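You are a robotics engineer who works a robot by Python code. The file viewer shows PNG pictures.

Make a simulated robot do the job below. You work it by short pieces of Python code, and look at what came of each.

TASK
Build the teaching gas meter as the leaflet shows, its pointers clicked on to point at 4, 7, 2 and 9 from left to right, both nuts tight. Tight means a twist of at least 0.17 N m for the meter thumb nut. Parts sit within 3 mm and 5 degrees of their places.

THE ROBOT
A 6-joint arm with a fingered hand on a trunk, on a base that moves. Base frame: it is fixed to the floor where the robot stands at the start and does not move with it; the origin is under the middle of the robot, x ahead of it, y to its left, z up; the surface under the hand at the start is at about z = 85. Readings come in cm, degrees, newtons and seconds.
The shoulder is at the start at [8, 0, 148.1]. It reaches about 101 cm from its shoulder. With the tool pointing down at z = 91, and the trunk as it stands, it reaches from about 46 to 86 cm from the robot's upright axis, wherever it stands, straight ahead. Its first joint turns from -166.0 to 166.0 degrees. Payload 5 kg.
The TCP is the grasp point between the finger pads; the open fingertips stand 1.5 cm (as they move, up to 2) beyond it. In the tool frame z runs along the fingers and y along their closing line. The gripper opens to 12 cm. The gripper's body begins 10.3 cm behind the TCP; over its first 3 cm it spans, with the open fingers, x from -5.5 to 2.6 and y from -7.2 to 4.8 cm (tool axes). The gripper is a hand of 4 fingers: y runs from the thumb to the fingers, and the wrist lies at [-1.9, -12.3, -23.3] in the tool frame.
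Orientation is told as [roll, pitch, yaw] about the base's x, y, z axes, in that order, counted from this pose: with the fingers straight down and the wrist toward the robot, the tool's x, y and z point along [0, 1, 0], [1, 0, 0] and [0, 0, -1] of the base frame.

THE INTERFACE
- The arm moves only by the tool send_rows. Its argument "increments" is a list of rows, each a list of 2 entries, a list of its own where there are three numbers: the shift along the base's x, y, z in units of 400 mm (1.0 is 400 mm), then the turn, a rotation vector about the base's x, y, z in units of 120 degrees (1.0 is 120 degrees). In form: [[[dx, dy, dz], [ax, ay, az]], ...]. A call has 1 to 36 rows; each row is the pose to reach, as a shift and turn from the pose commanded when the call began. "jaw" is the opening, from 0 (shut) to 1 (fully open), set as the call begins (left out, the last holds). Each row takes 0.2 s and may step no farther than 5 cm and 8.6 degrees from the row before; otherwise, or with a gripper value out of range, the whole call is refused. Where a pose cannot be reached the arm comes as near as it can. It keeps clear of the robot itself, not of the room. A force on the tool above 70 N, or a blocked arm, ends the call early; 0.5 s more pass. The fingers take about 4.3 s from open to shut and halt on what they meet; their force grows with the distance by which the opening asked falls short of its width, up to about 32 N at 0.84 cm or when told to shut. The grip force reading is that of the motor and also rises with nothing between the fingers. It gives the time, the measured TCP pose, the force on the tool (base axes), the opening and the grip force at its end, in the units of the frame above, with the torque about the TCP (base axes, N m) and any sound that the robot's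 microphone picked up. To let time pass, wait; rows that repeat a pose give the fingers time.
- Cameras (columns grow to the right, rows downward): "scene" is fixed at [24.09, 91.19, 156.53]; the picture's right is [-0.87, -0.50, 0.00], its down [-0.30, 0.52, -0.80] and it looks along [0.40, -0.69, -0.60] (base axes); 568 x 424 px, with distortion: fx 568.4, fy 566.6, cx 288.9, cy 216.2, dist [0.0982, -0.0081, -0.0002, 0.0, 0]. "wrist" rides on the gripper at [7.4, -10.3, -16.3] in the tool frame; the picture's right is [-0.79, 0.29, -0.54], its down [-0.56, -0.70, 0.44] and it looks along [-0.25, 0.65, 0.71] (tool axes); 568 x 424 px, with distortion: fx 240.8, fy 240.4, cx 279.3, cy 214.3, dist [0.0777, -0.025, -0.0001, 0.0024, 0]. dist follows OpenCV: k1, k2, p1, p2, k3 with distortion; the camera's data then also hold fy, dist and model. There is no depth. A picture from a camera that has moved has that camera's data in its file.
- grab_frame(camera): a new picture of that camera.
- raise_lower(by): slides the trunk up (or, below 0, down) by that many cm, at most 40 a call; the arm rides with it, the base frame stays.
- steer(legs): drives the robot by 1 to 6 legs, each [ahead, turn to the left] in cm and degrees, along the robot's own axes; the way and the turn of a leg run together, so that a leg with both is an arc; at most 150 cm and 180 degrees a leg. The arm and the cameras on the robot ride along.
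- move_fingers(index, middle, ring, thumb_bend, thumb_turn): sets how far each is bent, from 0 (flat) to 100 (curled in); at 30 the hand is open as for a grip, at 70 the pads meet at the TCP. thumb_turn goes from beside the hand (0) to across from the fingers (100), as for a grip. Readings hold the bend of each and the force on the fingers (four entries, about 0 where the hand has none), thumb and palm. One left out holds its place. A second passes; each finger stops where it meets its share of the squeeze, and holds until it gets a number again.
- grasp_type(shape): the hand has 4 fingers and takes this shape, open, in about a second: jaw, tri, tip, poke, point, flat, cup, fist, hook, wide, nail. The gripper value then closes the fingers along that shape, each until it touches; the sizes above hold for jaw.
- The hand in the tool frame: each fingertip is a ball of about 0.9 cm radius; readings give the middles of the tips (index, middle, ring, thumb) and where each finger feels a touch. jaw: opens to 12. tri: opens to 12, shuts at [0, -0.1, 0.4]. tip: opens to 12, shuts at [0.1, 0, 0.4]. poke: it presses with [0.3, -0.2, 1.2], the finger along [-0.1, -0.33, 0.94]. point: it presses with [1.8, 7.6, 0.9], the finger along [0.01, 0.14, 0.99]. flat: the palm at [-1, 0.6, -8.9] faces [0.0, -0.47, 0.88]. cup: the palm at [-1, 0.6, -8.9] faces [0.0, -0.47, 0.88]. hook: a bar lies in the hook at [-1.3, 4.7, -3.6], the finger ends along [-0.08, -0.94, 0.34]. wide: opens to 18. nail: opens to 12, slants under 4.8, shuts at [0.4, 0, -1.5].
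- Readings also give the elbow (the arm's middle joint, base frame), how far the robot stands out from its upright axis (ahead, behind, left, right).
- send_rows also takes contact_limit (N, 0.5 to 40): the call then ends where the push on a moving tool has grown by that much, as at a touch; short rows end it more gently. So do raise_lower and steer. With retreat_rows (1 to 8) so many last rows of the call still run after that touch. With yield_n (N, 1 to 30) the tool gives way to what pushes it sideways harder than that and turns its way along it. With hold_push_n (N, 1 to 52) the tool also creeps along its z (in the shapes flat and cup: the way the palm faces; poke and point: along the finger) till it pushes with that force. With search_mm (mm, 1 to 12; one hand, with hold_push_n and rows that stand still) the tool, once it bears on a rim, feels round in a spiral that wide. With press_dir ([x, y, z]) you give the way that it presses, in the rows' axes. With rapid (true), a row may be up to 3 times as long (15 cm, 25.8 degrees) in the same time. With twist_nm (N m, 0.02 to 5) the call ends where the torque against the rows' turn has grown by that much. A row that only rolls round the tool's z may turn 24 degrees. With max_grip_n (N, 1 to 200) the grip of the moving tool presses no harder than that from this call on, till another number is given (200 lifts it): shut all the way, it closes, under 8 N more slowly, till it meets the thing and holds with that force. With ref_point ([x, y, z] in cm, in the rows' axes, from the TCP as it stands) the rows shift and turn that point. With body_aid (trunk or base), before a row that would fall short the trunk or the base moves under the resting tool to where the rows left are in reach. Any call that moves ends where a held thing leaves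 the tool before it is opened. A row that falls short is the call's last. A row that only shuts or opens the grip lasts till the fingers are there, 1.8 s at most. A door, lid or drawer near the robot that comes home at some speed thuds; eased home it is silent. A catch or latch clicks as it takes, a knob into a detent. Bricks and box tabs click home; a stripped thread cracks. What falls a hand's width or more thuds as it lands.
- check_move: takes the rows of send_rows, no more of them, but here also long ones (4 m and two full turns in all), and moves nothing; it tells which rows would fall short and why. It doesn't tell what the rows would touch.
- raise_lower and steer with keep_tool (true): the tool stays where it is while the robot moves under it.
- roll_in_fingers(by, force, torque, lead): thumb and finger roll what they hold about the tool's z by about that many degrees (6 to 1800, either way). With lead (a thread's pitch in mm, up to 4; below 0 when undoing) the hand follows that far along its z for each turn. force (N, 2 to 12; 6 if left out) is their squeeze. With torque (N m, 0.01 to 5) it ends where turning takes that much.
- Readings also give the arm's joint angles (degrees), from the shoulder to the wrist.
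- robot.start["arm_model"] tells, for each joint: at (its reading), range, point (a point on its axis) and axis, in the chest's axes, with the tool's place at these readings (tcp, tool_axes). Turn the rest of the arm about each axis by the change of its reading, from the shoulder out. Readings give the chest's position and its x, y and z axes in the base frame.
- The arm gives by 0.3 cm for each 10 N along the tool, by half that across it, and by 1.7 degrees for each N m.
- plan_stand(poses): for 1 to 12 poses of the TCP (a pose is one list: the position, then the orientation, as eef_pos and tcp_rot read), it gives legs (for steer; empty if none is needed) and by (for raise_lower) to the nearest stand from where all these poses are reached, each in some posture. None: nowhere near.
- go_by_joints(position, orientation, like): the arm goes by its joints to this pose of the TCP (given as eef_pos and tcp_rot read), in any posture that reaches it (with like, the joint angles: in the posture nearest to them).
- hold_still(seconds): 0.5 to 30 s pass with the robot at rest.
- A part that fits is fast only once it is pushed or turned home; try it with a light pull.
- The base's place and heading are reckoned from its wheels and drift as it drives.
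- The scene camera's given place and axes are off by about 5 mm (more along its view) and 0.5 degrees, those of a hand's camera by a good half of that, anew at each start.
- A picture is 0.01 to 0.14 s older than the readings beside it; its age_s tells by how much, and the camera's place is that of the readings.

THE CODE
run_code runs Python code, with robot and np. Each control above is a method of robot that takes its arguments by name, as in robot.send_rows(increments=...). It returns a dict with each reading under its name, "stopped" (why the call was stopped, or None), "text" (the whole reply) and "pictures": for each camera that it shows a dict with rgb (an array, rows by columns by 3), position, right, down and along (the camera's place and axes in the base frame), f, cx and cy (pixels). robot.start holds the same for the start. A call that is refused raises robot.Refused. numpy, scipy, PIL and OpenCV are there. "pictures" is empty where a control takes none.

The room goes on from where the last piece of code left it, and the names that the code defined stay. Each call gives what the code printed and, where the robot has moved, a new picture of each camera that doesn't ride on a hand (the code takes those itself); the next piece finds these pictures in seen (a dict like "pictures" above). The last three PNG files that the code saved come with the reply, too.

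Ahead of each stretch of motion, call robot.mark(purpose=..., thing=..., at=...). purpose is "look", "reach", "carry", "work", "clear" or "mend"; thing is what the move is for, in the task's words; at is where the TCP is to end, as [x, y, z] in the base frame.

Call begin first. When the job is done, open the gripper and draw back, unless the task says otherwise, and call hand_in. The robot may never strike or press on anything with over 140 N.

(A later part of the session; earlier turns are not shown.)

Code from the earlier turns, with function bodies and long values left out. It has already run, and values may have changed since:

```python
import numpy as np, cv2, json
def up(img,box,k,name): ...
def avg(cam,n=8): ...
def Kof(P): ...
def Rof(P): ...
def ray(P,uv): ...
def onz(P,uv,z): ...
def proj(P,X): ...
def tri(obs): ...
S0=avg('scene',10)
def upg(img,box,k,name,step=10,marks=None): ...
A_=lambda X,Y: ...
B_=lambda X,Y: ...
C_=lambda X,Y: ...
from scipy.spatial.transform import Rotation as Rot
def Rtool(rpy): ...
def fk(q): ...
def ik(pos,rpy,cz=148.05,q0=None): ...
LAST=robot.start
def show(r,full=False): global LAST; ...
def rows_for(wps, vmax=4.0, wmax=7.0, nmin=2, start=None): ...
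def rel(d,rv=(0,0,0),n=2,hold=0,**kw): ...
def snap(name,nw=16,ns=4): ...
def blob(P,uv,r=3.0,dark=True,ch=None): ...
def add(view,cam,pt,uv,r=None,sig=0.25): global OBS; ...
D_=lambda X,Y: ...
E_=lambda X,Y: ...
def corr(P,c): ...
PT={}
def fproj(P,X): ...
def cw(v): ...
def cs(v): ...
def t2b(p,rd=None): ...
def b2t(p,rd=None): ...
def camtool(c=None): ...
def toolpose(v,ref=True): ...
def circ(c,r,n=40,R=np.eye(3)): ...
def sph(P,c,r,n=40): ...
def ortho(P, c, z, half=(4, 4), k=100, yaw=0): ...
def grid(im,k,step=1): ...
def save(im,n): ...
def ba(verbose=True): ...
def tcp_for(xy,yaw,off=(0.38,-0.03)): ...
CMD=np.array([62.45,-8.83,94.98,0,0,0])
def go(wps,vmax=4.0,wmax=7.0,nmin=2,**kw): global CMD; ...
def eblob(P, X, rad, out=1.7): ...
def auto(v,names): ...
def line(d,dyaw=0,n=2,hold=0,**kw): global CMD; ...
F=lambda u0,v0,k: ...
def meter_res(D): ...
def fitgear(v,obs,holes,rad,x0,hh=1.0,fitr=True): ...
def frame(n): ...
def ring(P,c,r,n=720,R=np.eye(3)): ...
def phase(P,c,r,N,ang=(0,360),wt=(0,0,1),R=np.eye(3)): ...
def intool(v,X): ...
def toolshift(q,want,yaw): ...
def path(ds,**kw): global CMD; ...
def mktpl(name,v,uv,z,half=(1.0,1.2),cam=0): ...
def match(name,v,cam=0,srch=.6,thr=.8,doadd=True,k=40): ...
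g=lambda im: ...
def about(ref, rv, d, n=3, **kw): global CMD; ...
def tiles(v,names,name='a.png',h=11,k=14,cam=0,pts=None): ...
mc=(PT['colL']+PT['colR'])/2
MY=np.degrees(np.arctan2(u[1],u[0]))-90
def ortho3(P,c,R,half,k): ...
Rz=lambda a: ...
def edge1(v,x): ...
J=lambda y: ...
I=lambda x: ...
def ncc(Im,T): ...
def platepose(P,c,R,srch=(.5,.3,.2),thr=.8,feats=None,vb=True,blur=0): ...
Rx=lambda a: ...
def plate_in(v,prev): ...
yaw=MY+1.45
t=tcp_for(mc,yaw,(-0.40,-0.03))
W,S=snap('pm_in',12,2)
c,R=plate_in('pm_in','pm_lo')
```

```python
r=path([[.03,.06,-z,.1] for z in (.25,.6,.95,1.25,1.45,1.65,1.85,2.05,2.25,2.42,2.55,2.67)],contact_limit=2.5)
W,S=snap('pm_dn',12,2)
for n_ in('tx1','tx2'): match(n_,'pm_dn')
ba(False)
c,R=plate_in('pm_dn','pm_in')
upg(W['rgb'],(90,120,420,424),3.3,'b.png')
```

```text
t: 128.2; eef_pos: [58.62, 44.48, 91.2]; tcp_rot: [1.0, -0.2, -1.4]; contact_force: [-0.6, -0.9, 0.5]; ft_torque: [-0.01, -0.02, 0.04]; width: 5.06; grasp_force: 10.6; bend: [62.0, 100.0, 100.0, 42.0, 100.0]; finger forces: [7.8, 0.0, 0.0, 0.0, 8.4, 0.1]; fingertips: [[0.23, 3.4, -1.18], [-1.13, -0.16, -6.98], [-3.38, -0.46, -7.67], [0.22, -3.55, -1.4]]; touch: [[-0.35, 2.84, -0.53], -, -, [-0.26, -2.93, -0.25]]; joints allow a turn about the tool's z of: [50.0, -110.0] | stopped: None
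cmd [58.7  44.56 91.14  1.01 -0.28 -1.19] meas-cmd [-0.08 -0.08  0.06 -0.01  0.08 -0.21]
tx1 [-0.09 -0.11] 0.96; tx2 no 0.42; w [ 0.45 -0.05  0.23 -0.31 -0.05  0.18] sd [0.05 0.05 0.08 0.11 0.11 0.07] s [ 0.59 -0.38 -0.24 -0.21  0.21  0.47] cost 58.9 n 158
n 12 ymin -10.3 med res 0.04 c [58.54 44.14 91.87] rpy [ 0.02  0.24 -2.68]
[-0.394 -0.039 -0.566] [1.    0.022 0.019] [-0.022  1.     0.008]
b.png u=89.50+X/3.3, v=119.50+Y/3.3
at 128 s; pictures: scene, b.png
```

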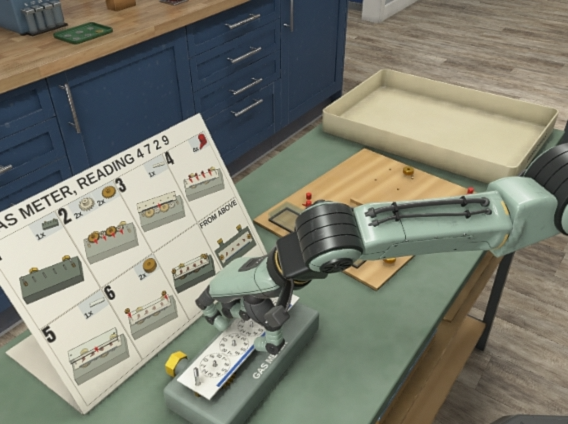

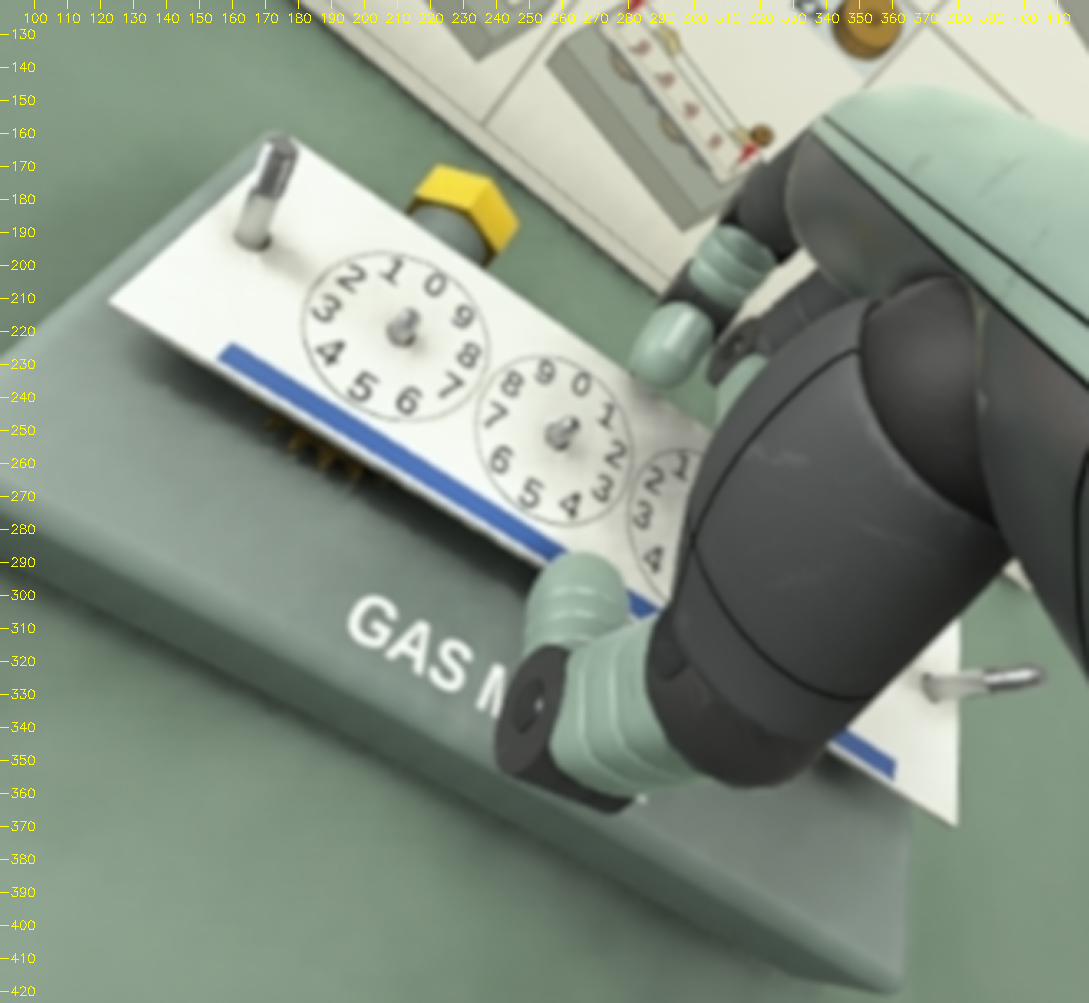

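```python
def redness(rgb):
    a=rgb.astype(np.float32);return (a[...,0]-2*a[...,1]+a[...,2])/(a[...,0]+20)
ims=[]
for n_,vs in dict(ptrA=['g1_lo','g2_hi','pl_hi'],ptrB=['g2_hi','g4_hi','g3_hi'],ptrC=['g1_lo','g4_hi','g3_hi'],ptrD=['pl_hi','pl_lo','pl_up3']).items():
    ims.append(np.hstack([grid(ortho(P,PT[n_],86.28,(2.2,2.2),60),60) for P in [cw(v) for v in vs]+[cs('start')]]))
save(np.vstack(ims),'a.png')
# finger joints in the tool frame
for v,uvs in (('p4_lo',[(269.5,279.1),(247.7,283.4)]),('pl_lo',[(364.5+450/11,169.5+295/11)]),('pl_up',[(344.5+580/9,164.5+222/9),(344.5+468/9,164.5+205/9)])):
    p,R=toolpose(v);P=cs(v);o=(P['position']-p)@R
    for d in ray(P,uvs)@R: print(v,(o+d*(-0.8-o[0])/d[0]).round(2))
upg(S0['rgb'],(440,120,568,210),8,'b.png')
for nm,pp,ys in (('C',(71.2,.3),(-110,-100,-90)),('D',(41.7,-19.5),(-10,0,10,20)),('p4',(58.2,37.6),(-20,-10))):
    for y in ys: print(nm,y,[np.round(ik((*pp,z),(0,0,y))[2]) for z in (87.5,94,100)])
```

```text
p4_lo [-0.8  -0.27 -4.11]
p4_lo [-0.8   3.13 -3.2 ]
pl_lo [-0.8   0.49 -3.39]
pl_up [-0.8  -0.1  -4.48]
pl_up [-0.8   3.21 -3.16]
b.png u=439.50+X/8, v=119.50+Y/8
C -110 [np.float64(10.0), np.float64(12.0), np.float64(2.0)]
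C -100 [np.float64(23.0), np.float64(12.0), np.float64(4.0)]
C -90 [np.float64(25.0), np.float64(15.0), np.float64(7.0)]
D -10 [np.float64(32.0), np.float64(23.0), np.float64(15.0)]
D 0 [np.float64(34.0), np.float64(25.0), np.float64(17.0)]
D 10 [np.float64(33.0), np.float64(24.0), np.float64(14.0)]
D 20 [np.float64(28.0), np.float64(18.0), np.float64(10.0)]
p4 -20 [np.float64(37.0), np.float64(28.0), np.float64(20.0)]
p4 -10 [np.float64(41.0), np.float64(32.0), np.float64(24.0)]
at 128 s; pictures: a.png, b.png
```

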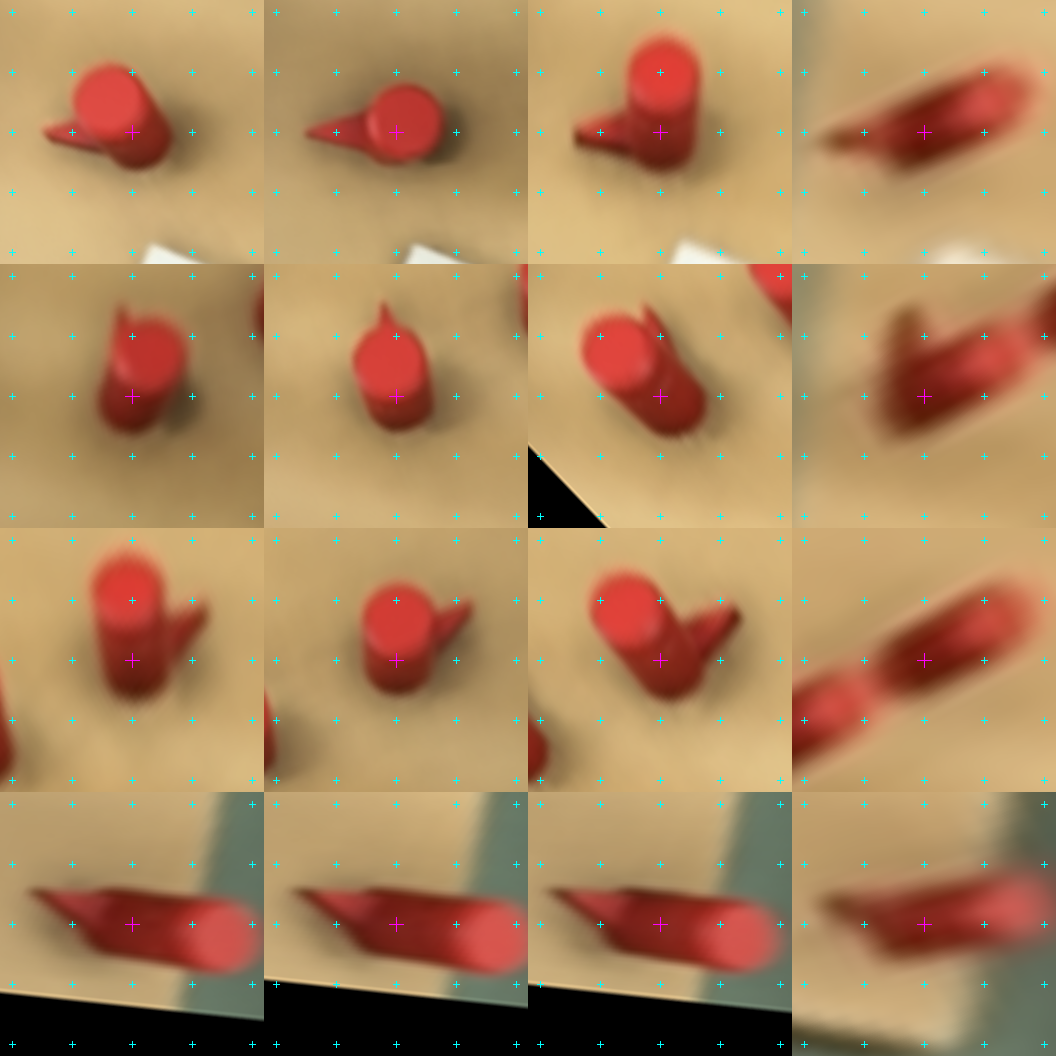

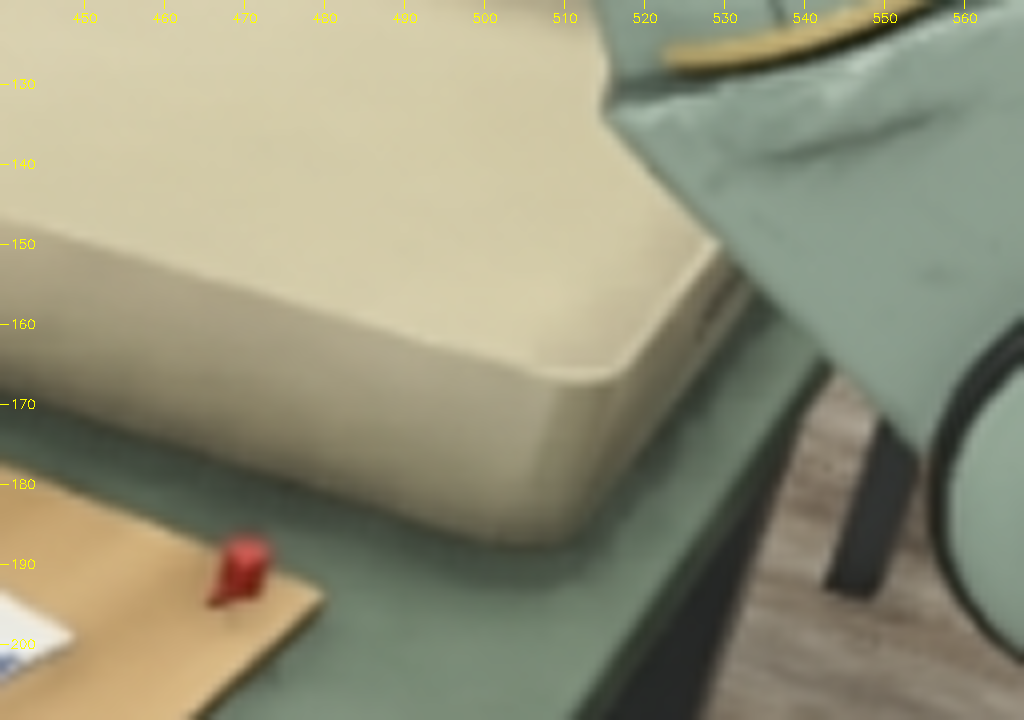

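```python
robot.mark(purpose='clear',thing='dial plate',at=[CMD[0],CMD[1],98])
path([[0,0,-.08,0]]*2,jaw=6.2/12)
go([[CMD[0],CMD[1],98,-2]],vmax=2.5)
yaw=-15;t=tcp_for(PT['ptrA'],yaw,(0.08,0))
robot.mark(purpose='reach',thing='pointer',at=[t[0],t[1],87.5])
show(robot.grasp_type(shape='tip'))
go([[59.2,28,99,-7],[t[0],t[1]+2,94,yaw],[t[0],t[1],89.3,yaw]],jaw=2.2/12)
W,S=snap('A_hi')
upg(W['rgb'],(0,0,568,424),2,'a.png',50)
upg(W['rgb'],(215,215,315,335),8,'b.png',marks=fproj(camtool(),np.array(LAST['fingertips'])[[0,3]]))
upg(S['rgb'],(170,160,400,410),4.5,'c.png')
```

```text
t: 129.9; eef_pos: [58.72, 44.54, 91.04]; tcp_rot: [1.0, -0.2, -1.4]; contact_force: [0.3, -0.3, 0.4]; ft_torque: [-0.01, 0.01, 0.01]; width: 6.19; grasp_force: 0.0; bend: [53.0, 94.0, 96.0, 44.0, 100.0]; finger forces: [0.0, 0.1, 0.0, 0.0, 0.1, 0.0]; fingertips: [[0.09, 4.05, -0.43], [-1.16, -0.39, -5.75], [-3.2, -0.8, -6.65], [0.07, -4.13, -0.28]]; joints allow a turn about the tool's z of: [50.0, -110.0] | stopped: None
cmd [58.7  44.56 91.06  1.01 -0.28 -1.19] meas-cmd [ 0.02 -0.02 -0.02 -0.01  0.08 -0.21]
t: 131.2; eef_pos: [58.72, 44.39, 98.03]; tcp_rot: [0.0, 0.0, -1.9]; contact_force: [-0.5, -0.4, -0.2]; ft_torque: [0.01, -0.02, -0.01]; width: 6.2; grasp_force: 0.0; bend: [53.0, 93.0, 95.0, 44.0, 100.0]; finger forces: [0.0, 0.0, 0.0, 0.1, 0.0, 0.0]; fingertips: [[0.09, 4.05, -0.43], [-1.23, -0.51, -5.54], [-3.25, -0.77, -6.55], [0.07, -4.13, -0.28]]; joints allow a turn about the tool's z of: [60.0, -130.0] | stopped: None
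cmd [58.7  44.56 98.    0.    0.   -2.  ] meas-cmd [ 0.02 -0.17  0.03  0.    0.    0.1 ]
t: 132.1; eef_pos: [58.65, 44.62, 97.94]; tcp_rot: [-0.1, 0.0, -1.9]; contact_force: [0.7, -0.4, 0.1]; ft_torque: [-0.01, 0.01, -0.01]; width: 11.32; grasp_force: 0.1; bend: [31.0, 93.0, 95.0, 23.0, 98.0]; finger forces: [0.1, 0.0, 0.0, 0.0, 0.1, 0.0]; fingertips: [[0.05, 6.67, 0.37], [-1.23, -0.51, -5.54], [-3.25, -0.77, -6.55], [-0.09, -7.05, 0.22]] | stopped: None
t: 136.8; eef_pos: [60.51, 4.28, 89.32]; tcp_rot: [0.0, 0.2, -14.9]; contact_force: [0.2, 0.6, 1.4]; ft_torque: [0.02, -0.03, 0.01]; width: 1.88; grasp_force: 0.1; bend: [62.0, 93.0, 95.0, 64.0, 100.0]; finger forces: [0.0, 0.0, 0.1, 0.1, 0.1, 0.1]; fingertips: [[0.18, 1.82, 0.44], [-1.03, -0.35, -5.56], [-3.32, -0.81, -6.52], [-0.02, -2.1, 0.42]]; joints allow a turn about the tool's z of: [100.0, -190.0] | stopped: None
cmd [ 60.6    4.39  89.3    0.     0.   -15.  ] meas-cmd [-0.09 -0.11  0.02  0.    0.2   0.1 ]
a.png u=-0.50+X/2, v=-0.50+Y/2
b.png u=214.50+X/8, v=214.50+Y/8
c.png u=169.50+X/4.5, v=159.50+Y/4.5
at 137 s; pictures: scene, a.png, b.png, c.png
```

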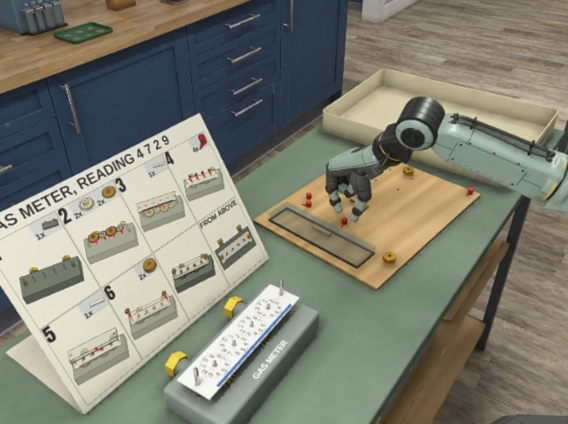

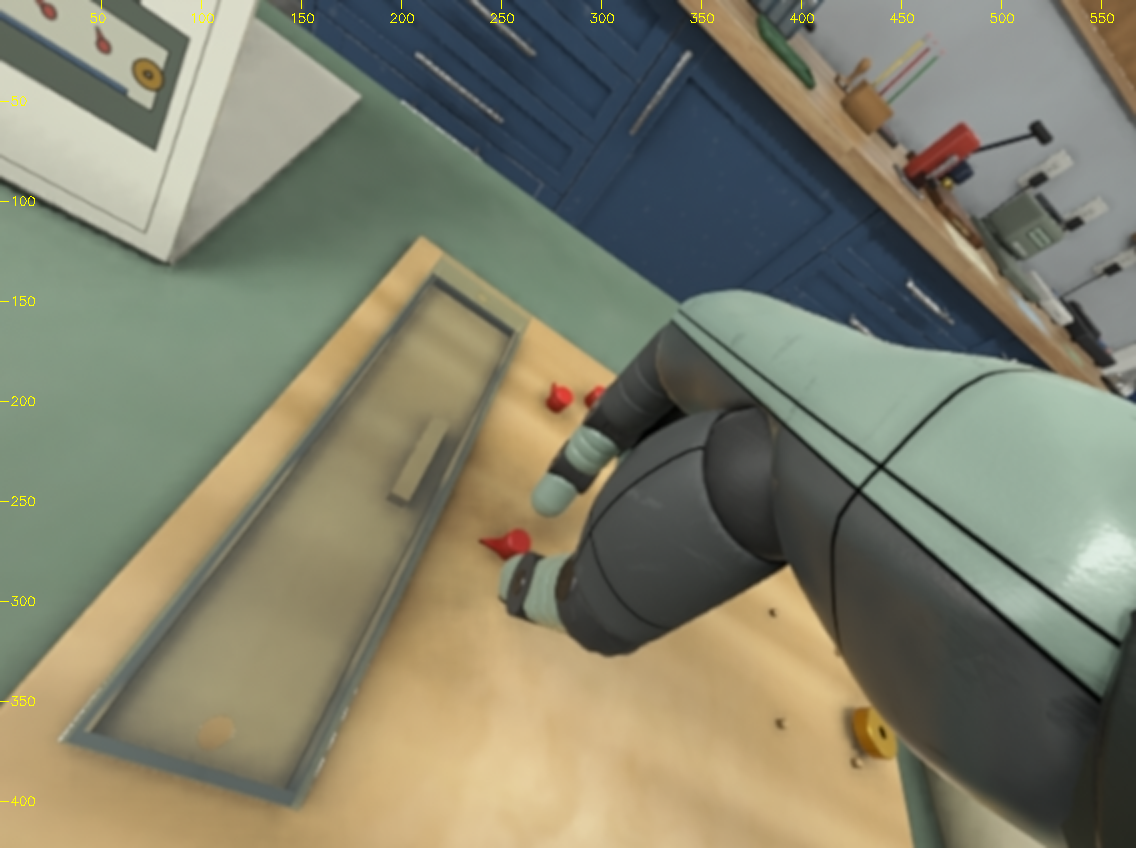

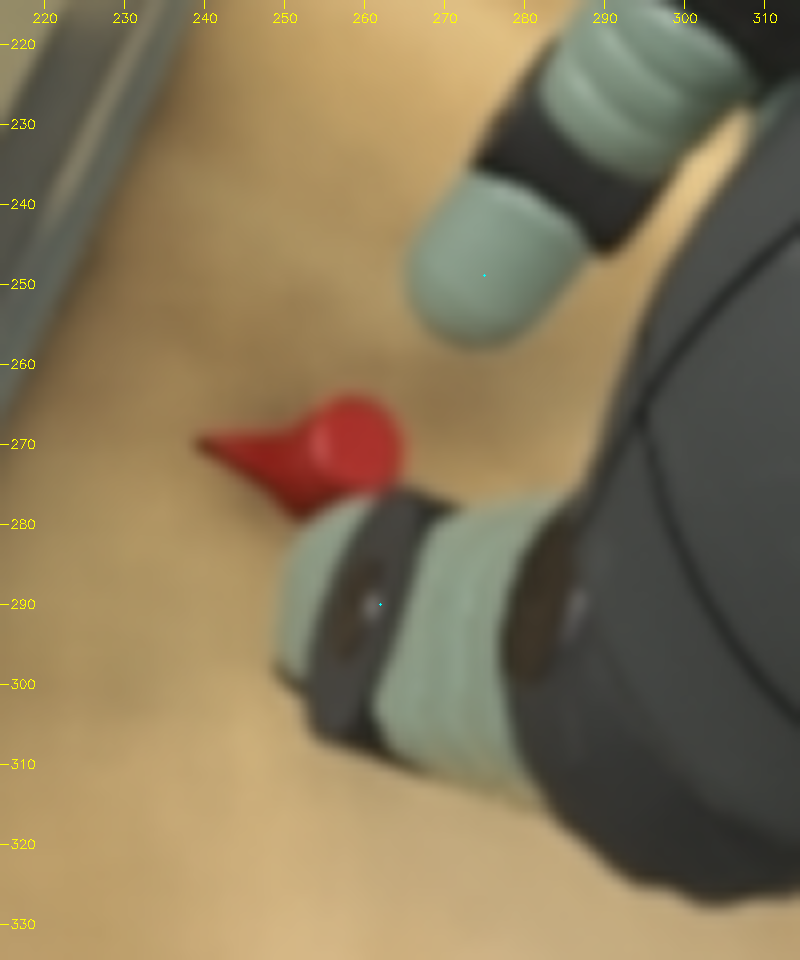

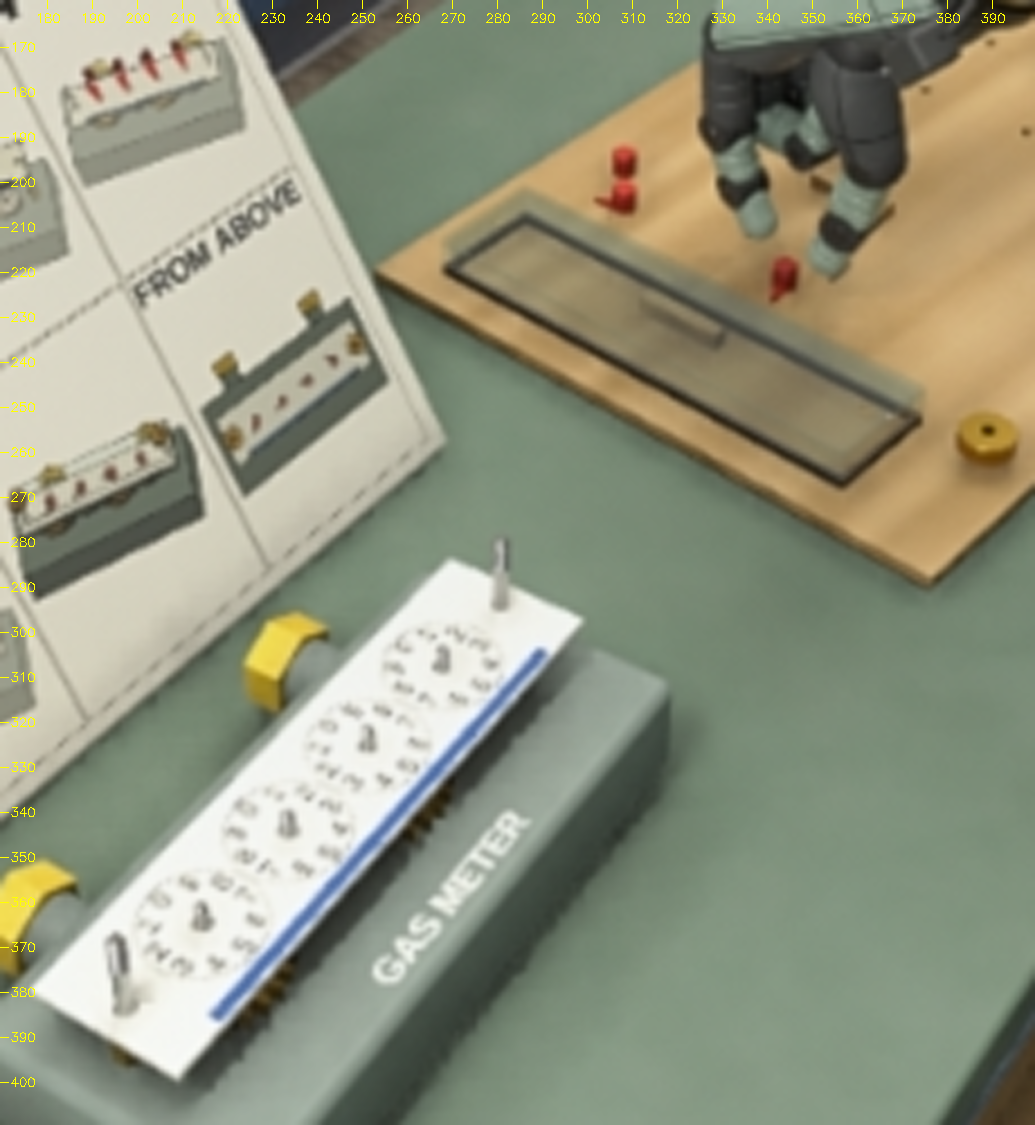

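```python
DIM=dict(r=.6,h=1.15,L=1.55,w=.33,t=.2,wt=.04)
def pmasks(P,c,R,box,D,sig,ss=8):
    x0,y0,x1,y1=box;H,Wd=(y1-y0)*ss,(x1-x0)*ss;lab=np.zeros((H,Wd),np.uint8)
    def fill(X,val):
        u=(fproj(P,c+np.array(X)@R.T)-[x0-.5,y0-.5])*ss-.5;h=cv2.convexHull(np.round(u*16).astype(np.int32));cv2.fillConvexPoly(lab,h,val,8,4)
    nd=np.array([[.45,D['w'],0],[.45,-D['w'],0],[D['L'],D['wt'],0],[D['L'],-D['wt'],0]]);ci=circ([0,0,0],D['r'],28);up_=np.array([0,0,1.])
    def needle(): fill(np.r_[nd,nd+up_*D['t']],1);fill(nd+up_*D['t'],2)
    def hub(): fill(np.r_[ci,ci+up_*D['h']],3);fill(ci+up_*D['h'],4)
    if (P['position']-c)@R[:,0]>0: hub();needle();fill(ci+up_*D['h'],4)
    else: needle();hub()
    return [cv2.GaussianBlur(cv2.resize((lab==k).astype(np.float32),(x1-x0,y1-y0),interpolation=cv2.INTER_AREA),(0,0),sig) for k in(1,2,3,4)]
def pprep(P,c,occ=(),h=None):
    u=fproj(P,c+[0,0,.5])[0];h=h or int(2.2*P['f']/((c-P['position'])@P['along']))+3
    box=(max(0,int(u[0])-h),max(0,int(u[1])-h),min(568,int(u[0])+h),min(424,int(u[1])+h));a=P['rgb'][box[1]:box[3],box[0]:box[2]].astype(np.float32)
    f=a[...,0]-1.75*a[...,1]+.75*a[...,2];m=np.ones(f.shape,np.uint8)
    for poly in occ: cv2.fillPoly(m,[np.round((np.array(poly)-box[:2])*16).astype(np.int32)],0,8,4)
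    return dict(P=P,box=box,f=f,m=m>0,sig=.95 if P['f']<300 else .6)
def pres(o,c,R,D,img=False):
    M=pmasks(o['P'],c,R,o['box'],D,o['sig']);yy,xx=np.mgrid[:o['f'].shape[0],:o['f'].shape[1]]
    A=np.stack([M[0]+M[1]*1.5,M[2],M[3],M[2]*(xx-xx.mean())/10,M[2]*(yy-yy.mean())/10,np.ones_like(M[0])],-1)
    Am=A[o['m']];co=np.linalg.solve(Am.T@Am+np.diag([.01,.01,.01,.3,.3,0]),Am.T@o['f'][o['m']])
    if img: return A@co
    return (Am@co-o['f'][o['m']])
def PRm(x): return Rot.from_rotvec([x[4],x[5],0],degrees=True).as_matrix()@Rz(x[3])
def gn(f,x0,step,it=12):
    x=np.array(x0,float);step=np.array(step,float);r=f(x);lam=1e-3
    for _ in range(it):
        Jm=np.array([(f(x+e*step)-f(x-e*step))/2 for e in np.eye(len(x))]).T;Hh=Jm.T@Jm
        for _2 in range(5):
            dx=-np.linalg.solve(Hh+lam*np.diag(np.diag(Hh)+1e-9),Jm.T@r)*step;r2=f(x+dx)
            if r2@r2<r@r: x=x+dx;r=r2;lam/=3;break
            lam*=8
        else: break
    return x,r,np.sqrt(np.diag(np.linalg.pinv(Hh)))*step
def pfit(views,x0,prior,name=None):
    # x = bottom centre xyz, heading, tilt about x, tilt about y
    x0=np.array(x0,float);os_=[pprep(P,x0[:3],occ) for P,occ in views]
    f=lambda x:np.r_[np.concatenate([pres(o,x[:3],PRm(x),DIM) for o in os_])/15,(x-x0)/prior]
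    x,r,sd=gn(f,x0,[.03,.03,.03,1.5,1.5,1.5])
    print('ptr',x.round(2),'sd',sd.round(2),'rms',(15*np.sqrt((r**2).mean())).round(1))
    if name:
        ims=[]
        for o in os_:
            b=o['box'];k=440/(b[2]-b[0]);im=cv2.resize(o['P']['rgb'][b[1]:b[3],b[0]:b[2]],None,fx=k,fy=k,interpolation=cv2.INTER_CUBIC)
            X=np.r_[circ([0,0,0],DIM['r'],20),circ([0,0,DIM['h']],DIM['r'],20),[[s,0,DIM['t']] for s in np.linspace(.6,DIM['L'],6)]]
            for u in (fproj(o['P'],x[:3]+X@PRm(x).T)-b[:2]+.5)*k: cv2.circle(im,(int(u[0]),int(u[1])),1,(0,255,255),-1)
            e=np.clip(128+2*(o['f']-pres(o,x[:3],PRm(x),DIM,True)),0,255)*o['m'];e=cv2.resize(np.dstack([e]*3).astype(np.uint8),im.shape[1::-1],interpolation=0)
            ims.append(cv2.resize(np.hstack([im,e]),(880,im.shape[0])))
        save(np.vstack(ims),name)
    return x
xA=np.r_[PT['ptrA'][:2],86.12,91,0,0]
os_=[pprep(cw(v),xA[:3]) for v in('g1_lo','g2_hi','pl_hi')]
def f(z):
    D=dict(r=z[0],h=z[1],L=z[2],w=z[3],t=z[4],wt=.04)
    return np.concatenate([pres(o,np.r_[z[6+2*i:8+2*i],86.12],Rz(z[5]),D) for i,o in enumerate(os_)])
z,r,sd=gn(f,np.r_[.6,1.15,1.55,.33,.2,91,np.tile(xA[:2],3)],np.r_[[.02]*5,1.5,[.02]*6],15);print(z.round(2),np.sqrt((r**2).mean()))
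DIM.update(r=z[0],h=z[1],L=z[2],w=z[3],t=z[4])
xA=pfit([(cw('A_hi'),[[(248,284),(254,277),(264,273.5),(290,273),(290,310),(240,310)]])],xA,[.3,.3,.005,5,.05,.05],'a.png')
print(intool('A_hi',xA[:3]))
cP,RP=platepose(cs('A_hi'),mc+[0,0,.22],Rz(MY),thr=.6,blur=2)
```

```text
[ 0.59  1.15  1.47  0.33  0.26 91.45 60.62  4.45 60.64  4.48 60.64  4.44] 3.5688932807510256
ptr [60.54  4.6  86.12 90.79  0.    0.  ] sd [0.01 0.01 0.   0.55 0.05 0.05] rms 7.2
[0.21603983 0.04833174 3.10924768]
n 20 ymin -10.3 med res 0.06 c [58.69 43.97 91.57] rpy [-0.37  0.57 -2.8 ]
at 137 s; pictures: a.png
```

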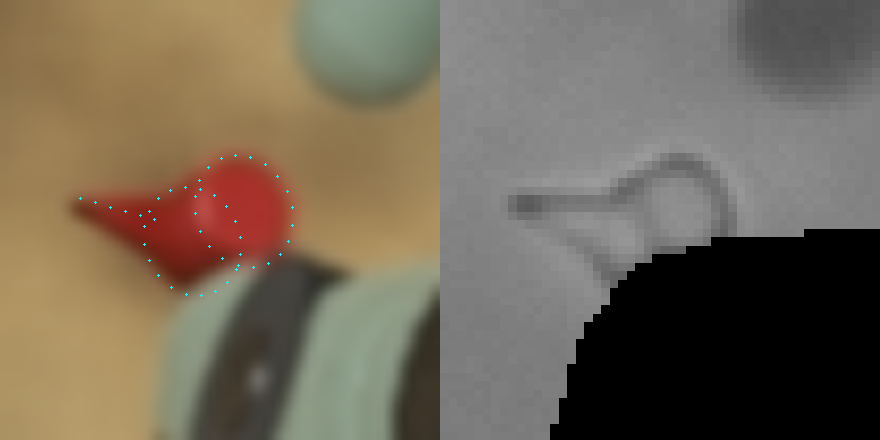

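```python
d=toolshift(intool('A_hi',xA[:3]),(0.08,-0.08),-15)
r=path([[d[0],d[1],-z,0] for z in (.35,.8,1.2,1.5,1.65,1.78,1.9,2.02,2.14,2.26,2.38)],contact_limit=2.5)
W,S=snap('A_lo',12,2)
upg(W['rgb'],(230,225,305,315),10,'b.png',marks=fproj(camtool(),np.array(LAST['fingertips'])[[0,3]]))
x=pfit([(cw('A_lo'),[[(248,284),(254,277),(264,273.5),(290,273),(290,310),(240,310)]])],xA,[.3,.3,.005,5,.05,.05],'a.png')
print(intool('A_lo',x[:3]))
```

```text
t: 139.0; eef_pos: [60.82, 4.48, 87.47]; tcp_rot: [0.0, 0.1, -14.8]; contact_force: [0.0, -0.2, 1.5]; ft_torque: [0.01, -0.06, 0.03]; width: 1.98; grasp_force: 0.1; bend: [62.0, 93.0, 95.0, 63.0, 100.0]; finger forces: [0.6, 0.1, 0.0, 0.0, 0.1, 0.1]; fingertips: [[0.16, 2.04, 0.51], [-1.03, -0.35, -5.56], [-3.32, -0.81, -6.52], [-0.02, -2.1, 0.42]]; touch: [[0.48, 2.19, 1.61], -, -, -]; joints allow a turn about the tool's z of: [140.0, -180.0]; stopped in row 8: the force on the tool changed by as much as was asked; the commanded pose now lies on the row's line, as far along as the tool got | stopped: stopped in row 8: the force on the tool changed by as much as was asked; the commanded pose now lies on the row's line, as far along as the tool got
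cmd [ 60.75   4.49  87.47   0.     0.   -15.  ] meas-cmd [ 0.07 -0.01  0.    0.    0.1   0.2 ]
b.png u=229.50+X/10, v=224.50+Y/10
ptr [60.67  4.52 86.12 92.09 -0.    0.  ] sd [0.01 0.01 0.   0.57 0.05 0.05] rms 7.7
[-0.05108786 -0.03409518  1.4636763 ]
at 139 s; pictures: scene, b.png, a.png
```

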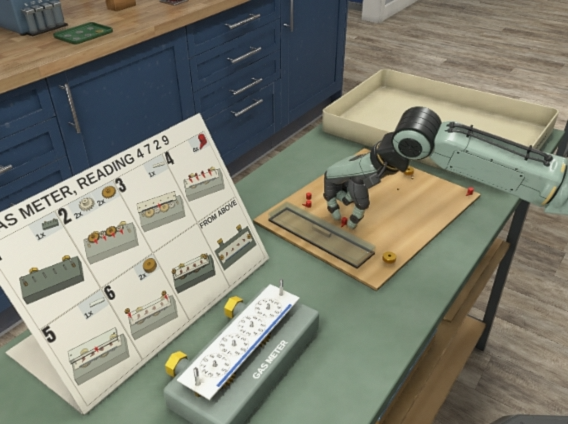

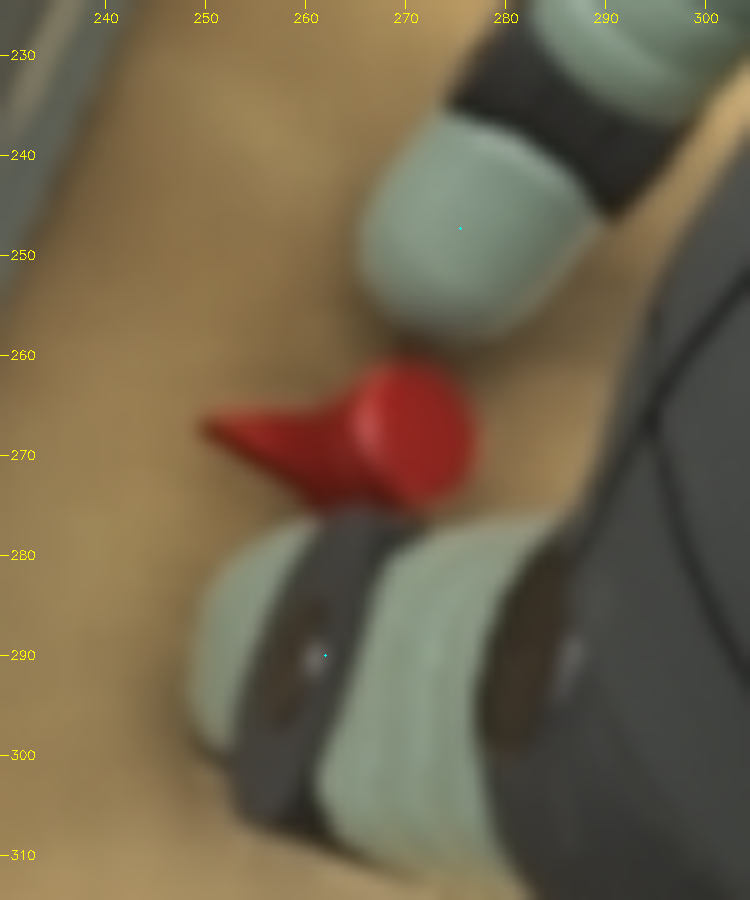

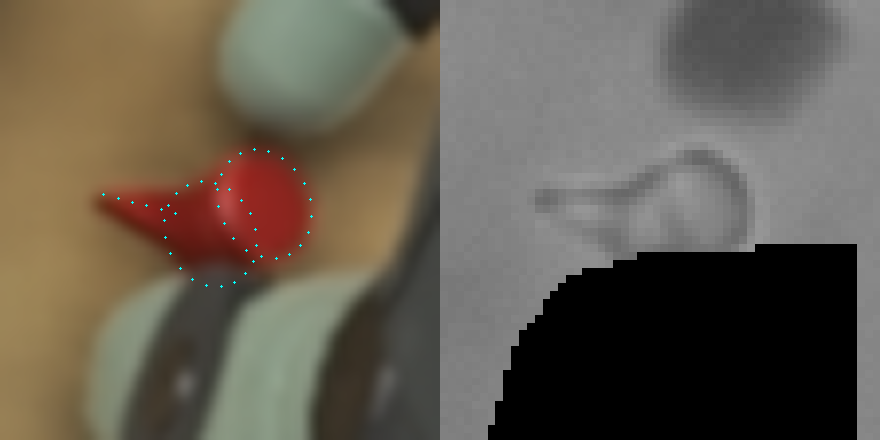

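```python
d=toolshift([-.07,0,0],(0.07,-0.03),-15)
r=path([[d[0],d[1],0.0,0]]*3,jaw=0,max_grip_n=5)
W,S=snap('A_grip',12,2)
upg(W['rgb'],(230,225,305,315),10,'b.png',marks=fproj(camtool(),np.array(LAST['fingertips'])[[0,3]]))
upg(S['rgb'],(320,190,375,240),14,'c.png')
```

```text
t: 140.0; eef_pos: [60.67, 4.37, 87.48]; tcp_rot: [0.0, 0.1, -14.9]; contact_force: [-0.2, -0.2, 0.7]; mean force: [0.36, -0.16, 0.9]; ft_torque: [-0.01, -0.04, -0.03]; width: 0.75; grasp_force: 5.6; bend: [66.0, 94.0, 96.0, 67.0, 100.0]; finger forces: [4.3, 0.1, 0.0, 0.1, 3.3, 0.0]; fingertips: [[0.21, 1.31, 0.54], [-1.15, -0.38, -5.72], [-3.38, -0.82, -6.58], [0.0, -1.34, 0.33]]; touch: [[0.21, 0.85, 0.7], -, -, [0.1, -0.59, 0.41]]; joints allow a turn about the tool's z of: [140.0, -180.0] | stopped: None
cmd [ 60.75   4.34  87.47   0.     0.   -15.  ] meas-cmd [-0.08  0.03  0.01  0.    0.1   0.1 ]
b.png u=229.50+X/10, v=224.50+Y/10
c.png u=319.50+X/14, v=189.50+Y/14
at 140 s; pictures: scene, b.png, c.png
```

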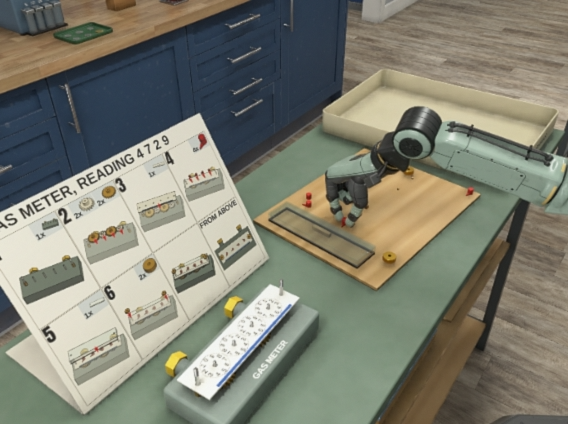

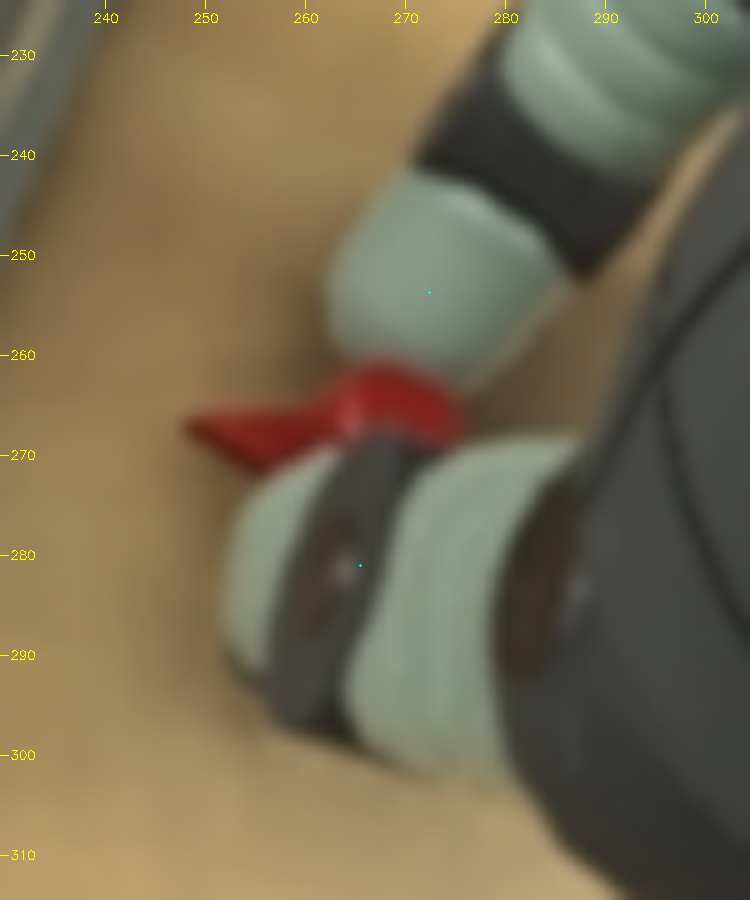

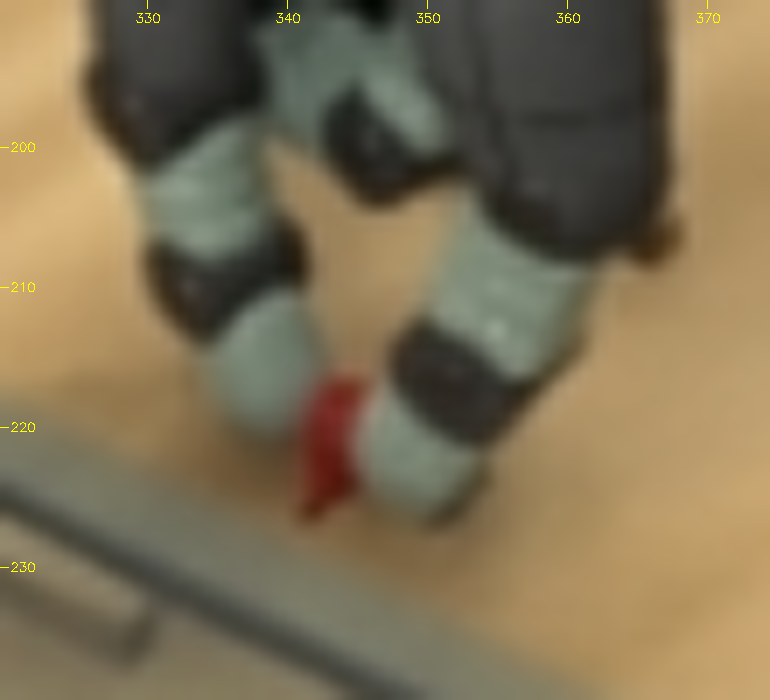

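```python
robot.mark(purpose='carry',thing='pointer',at=[PT['pt1'][0],PT['pt1'][1],93.2])
r=path([[0,0,z,0] for z in (.2,.6,1.1,1.6,2.0)])
W,S=snap('A_up',12,2)
upg(W['rgb'],(230,225,305,315),10,'b.png',marks=fproj(camtool(),np.array(LAST['fingertips'])[[0,3]]))
upg(S['rgb'],(320,190,375,240),14,'c.png')
```

```text
t: 141.5; eef_pos: [60.72, 4.41, 89.41]; tcp_rot: [0.0, 0.1, -14.9]; contact_force: [0.5, 0.2, -0.3]; ft_torque: [0.02, 0.05, 0.01]; width: 0.75; grasp_force: 4.7; bend: [66.0, 99.0, 100.0, 67.0, 100.0]; finger forces: [5.0, 0.0, 0.0, 0.1, 5.1, 0.0]; fingertips: [[0.21, 1.31, 0.54], [-1.07, -0.3, -6.63], [-3.25, -0.57, -7.64], [-0.07, -1.36, 0.3]]; touch: [[0.09, 0.59, 0.5], -, -, [0.05, -0.59, 0.38]]; joints allow a turn about the tool's z of: [100.0, -190.0] | stopped: None
cmd [ 60.75   4.34  89.47   0.     0.   -15.  ] meas-cmd [-0.03  0.07 -0.06  0.    0.1   0.1 ]
b.png u=229.50+X/10, v=224.50+Y/10
c.png u=319.50+X/14, v=189.50+Y/14
at 141 s; pictures: scene, b.png, c.png
```

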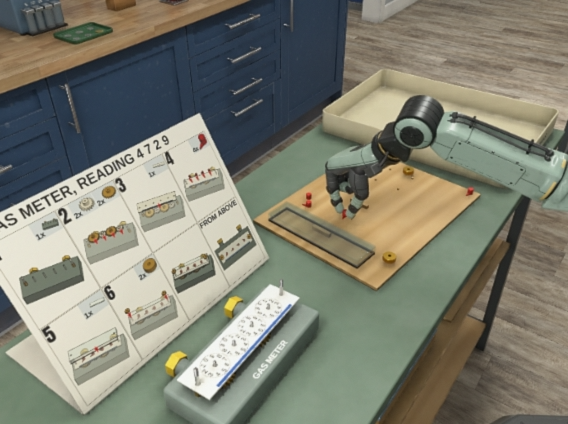

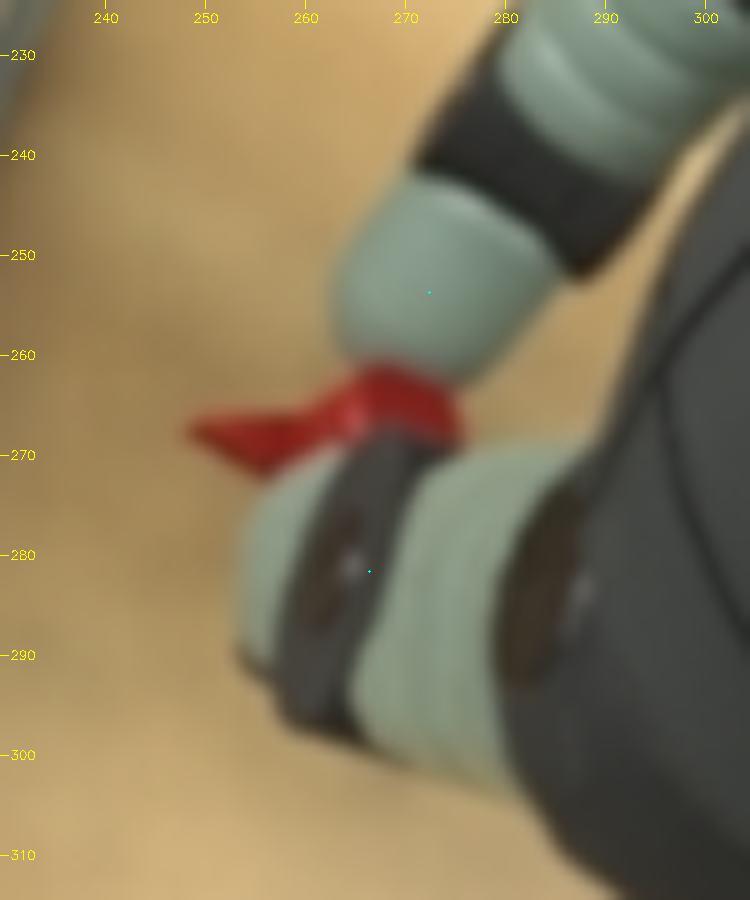

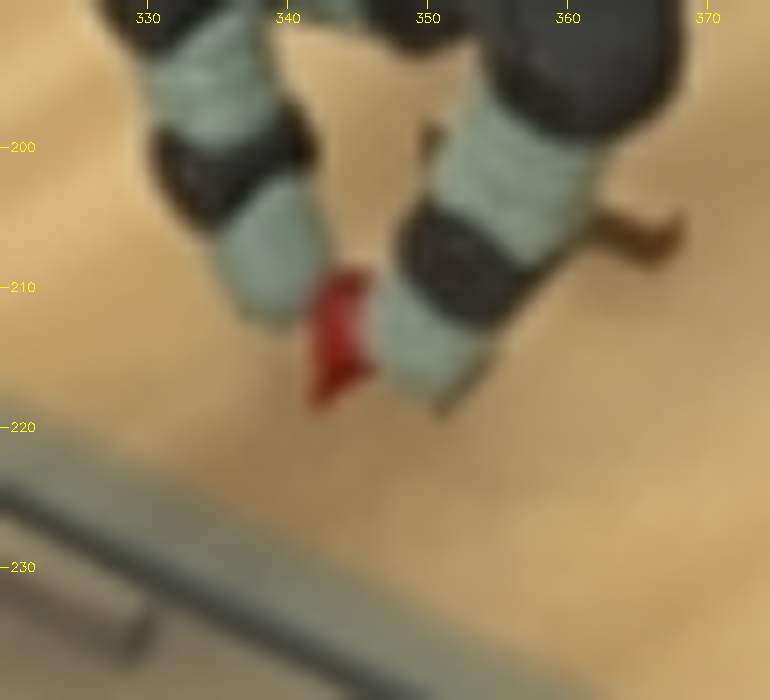

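```python
yaw=34.8;t=tcp_for(PT['pt1'],yaw,(0.08,-0.03))
go([[60.5,9,96,-10],[59,38,100.5,25],[t[0],t[1],98.5,yaw],[t[0],t[1],94.9,yaw]])
W,S=snap('A_p')
for n_ in('tx1','tx2'): match(n_,'A_p')
upg(W['rgb'],(170,190,370,424),4.6,'a.png',marks=fproj(cw('A_p'),[PT[k] for k in('studL','pt1','pt2','pt3')]))
upg(W['rgb'],(230,225,305,315),10,'b.png')
upg(S['rgb'],(180,320,250,395),14,'c.png')
```

```text
t: 147.3; eef_pos: [58.93, 50.66, 94.9]; tcp_rot: [0.0, 0.1, 34.8]; contact_force: [-1.0, 0.8, -0.7]; ft_torque: [-0.03, 0.02, -0.01]; width: 0.62; grasp_force: 5.3; bend: [66.0, 99.0, 100.0, 68.0, 100.0]; finger forces: [5.0, 0.1, 0.1, 0.0, 4.8, 0.0]; fingertips: [[0.21, 1.31, 0.54], [-1.07, -0.3, -6.63], [-3.25, -0.57, -7.64], [-0.05, -1.4, 0.35]]; touch: [[0.1, 0.57, 0.44], -, -, [0.09, -0.63, 0.36]]; joints allow a turn about the tool's z of: [70.0, -70.0] | stopped: None
cmd [58.9  50.76 94.9   0.    0.   34.8 ] meas-cmd [ 0.03 -0.1   0.    0.    0.1   0.  ]
tx1 [-0.08  0.1 ] 0.95; tx2 [-0.09  0.1 ] 0.89; a.png u=169.50+X/4.6, v=189.50+Y/4.6
b.png u=229.50+X/10, v=224.50+Y/10
c.png u=179.50+X/14, v=319.50+Y/14
at 147 s; pictures: scene, a.png, b.png, c.png
```

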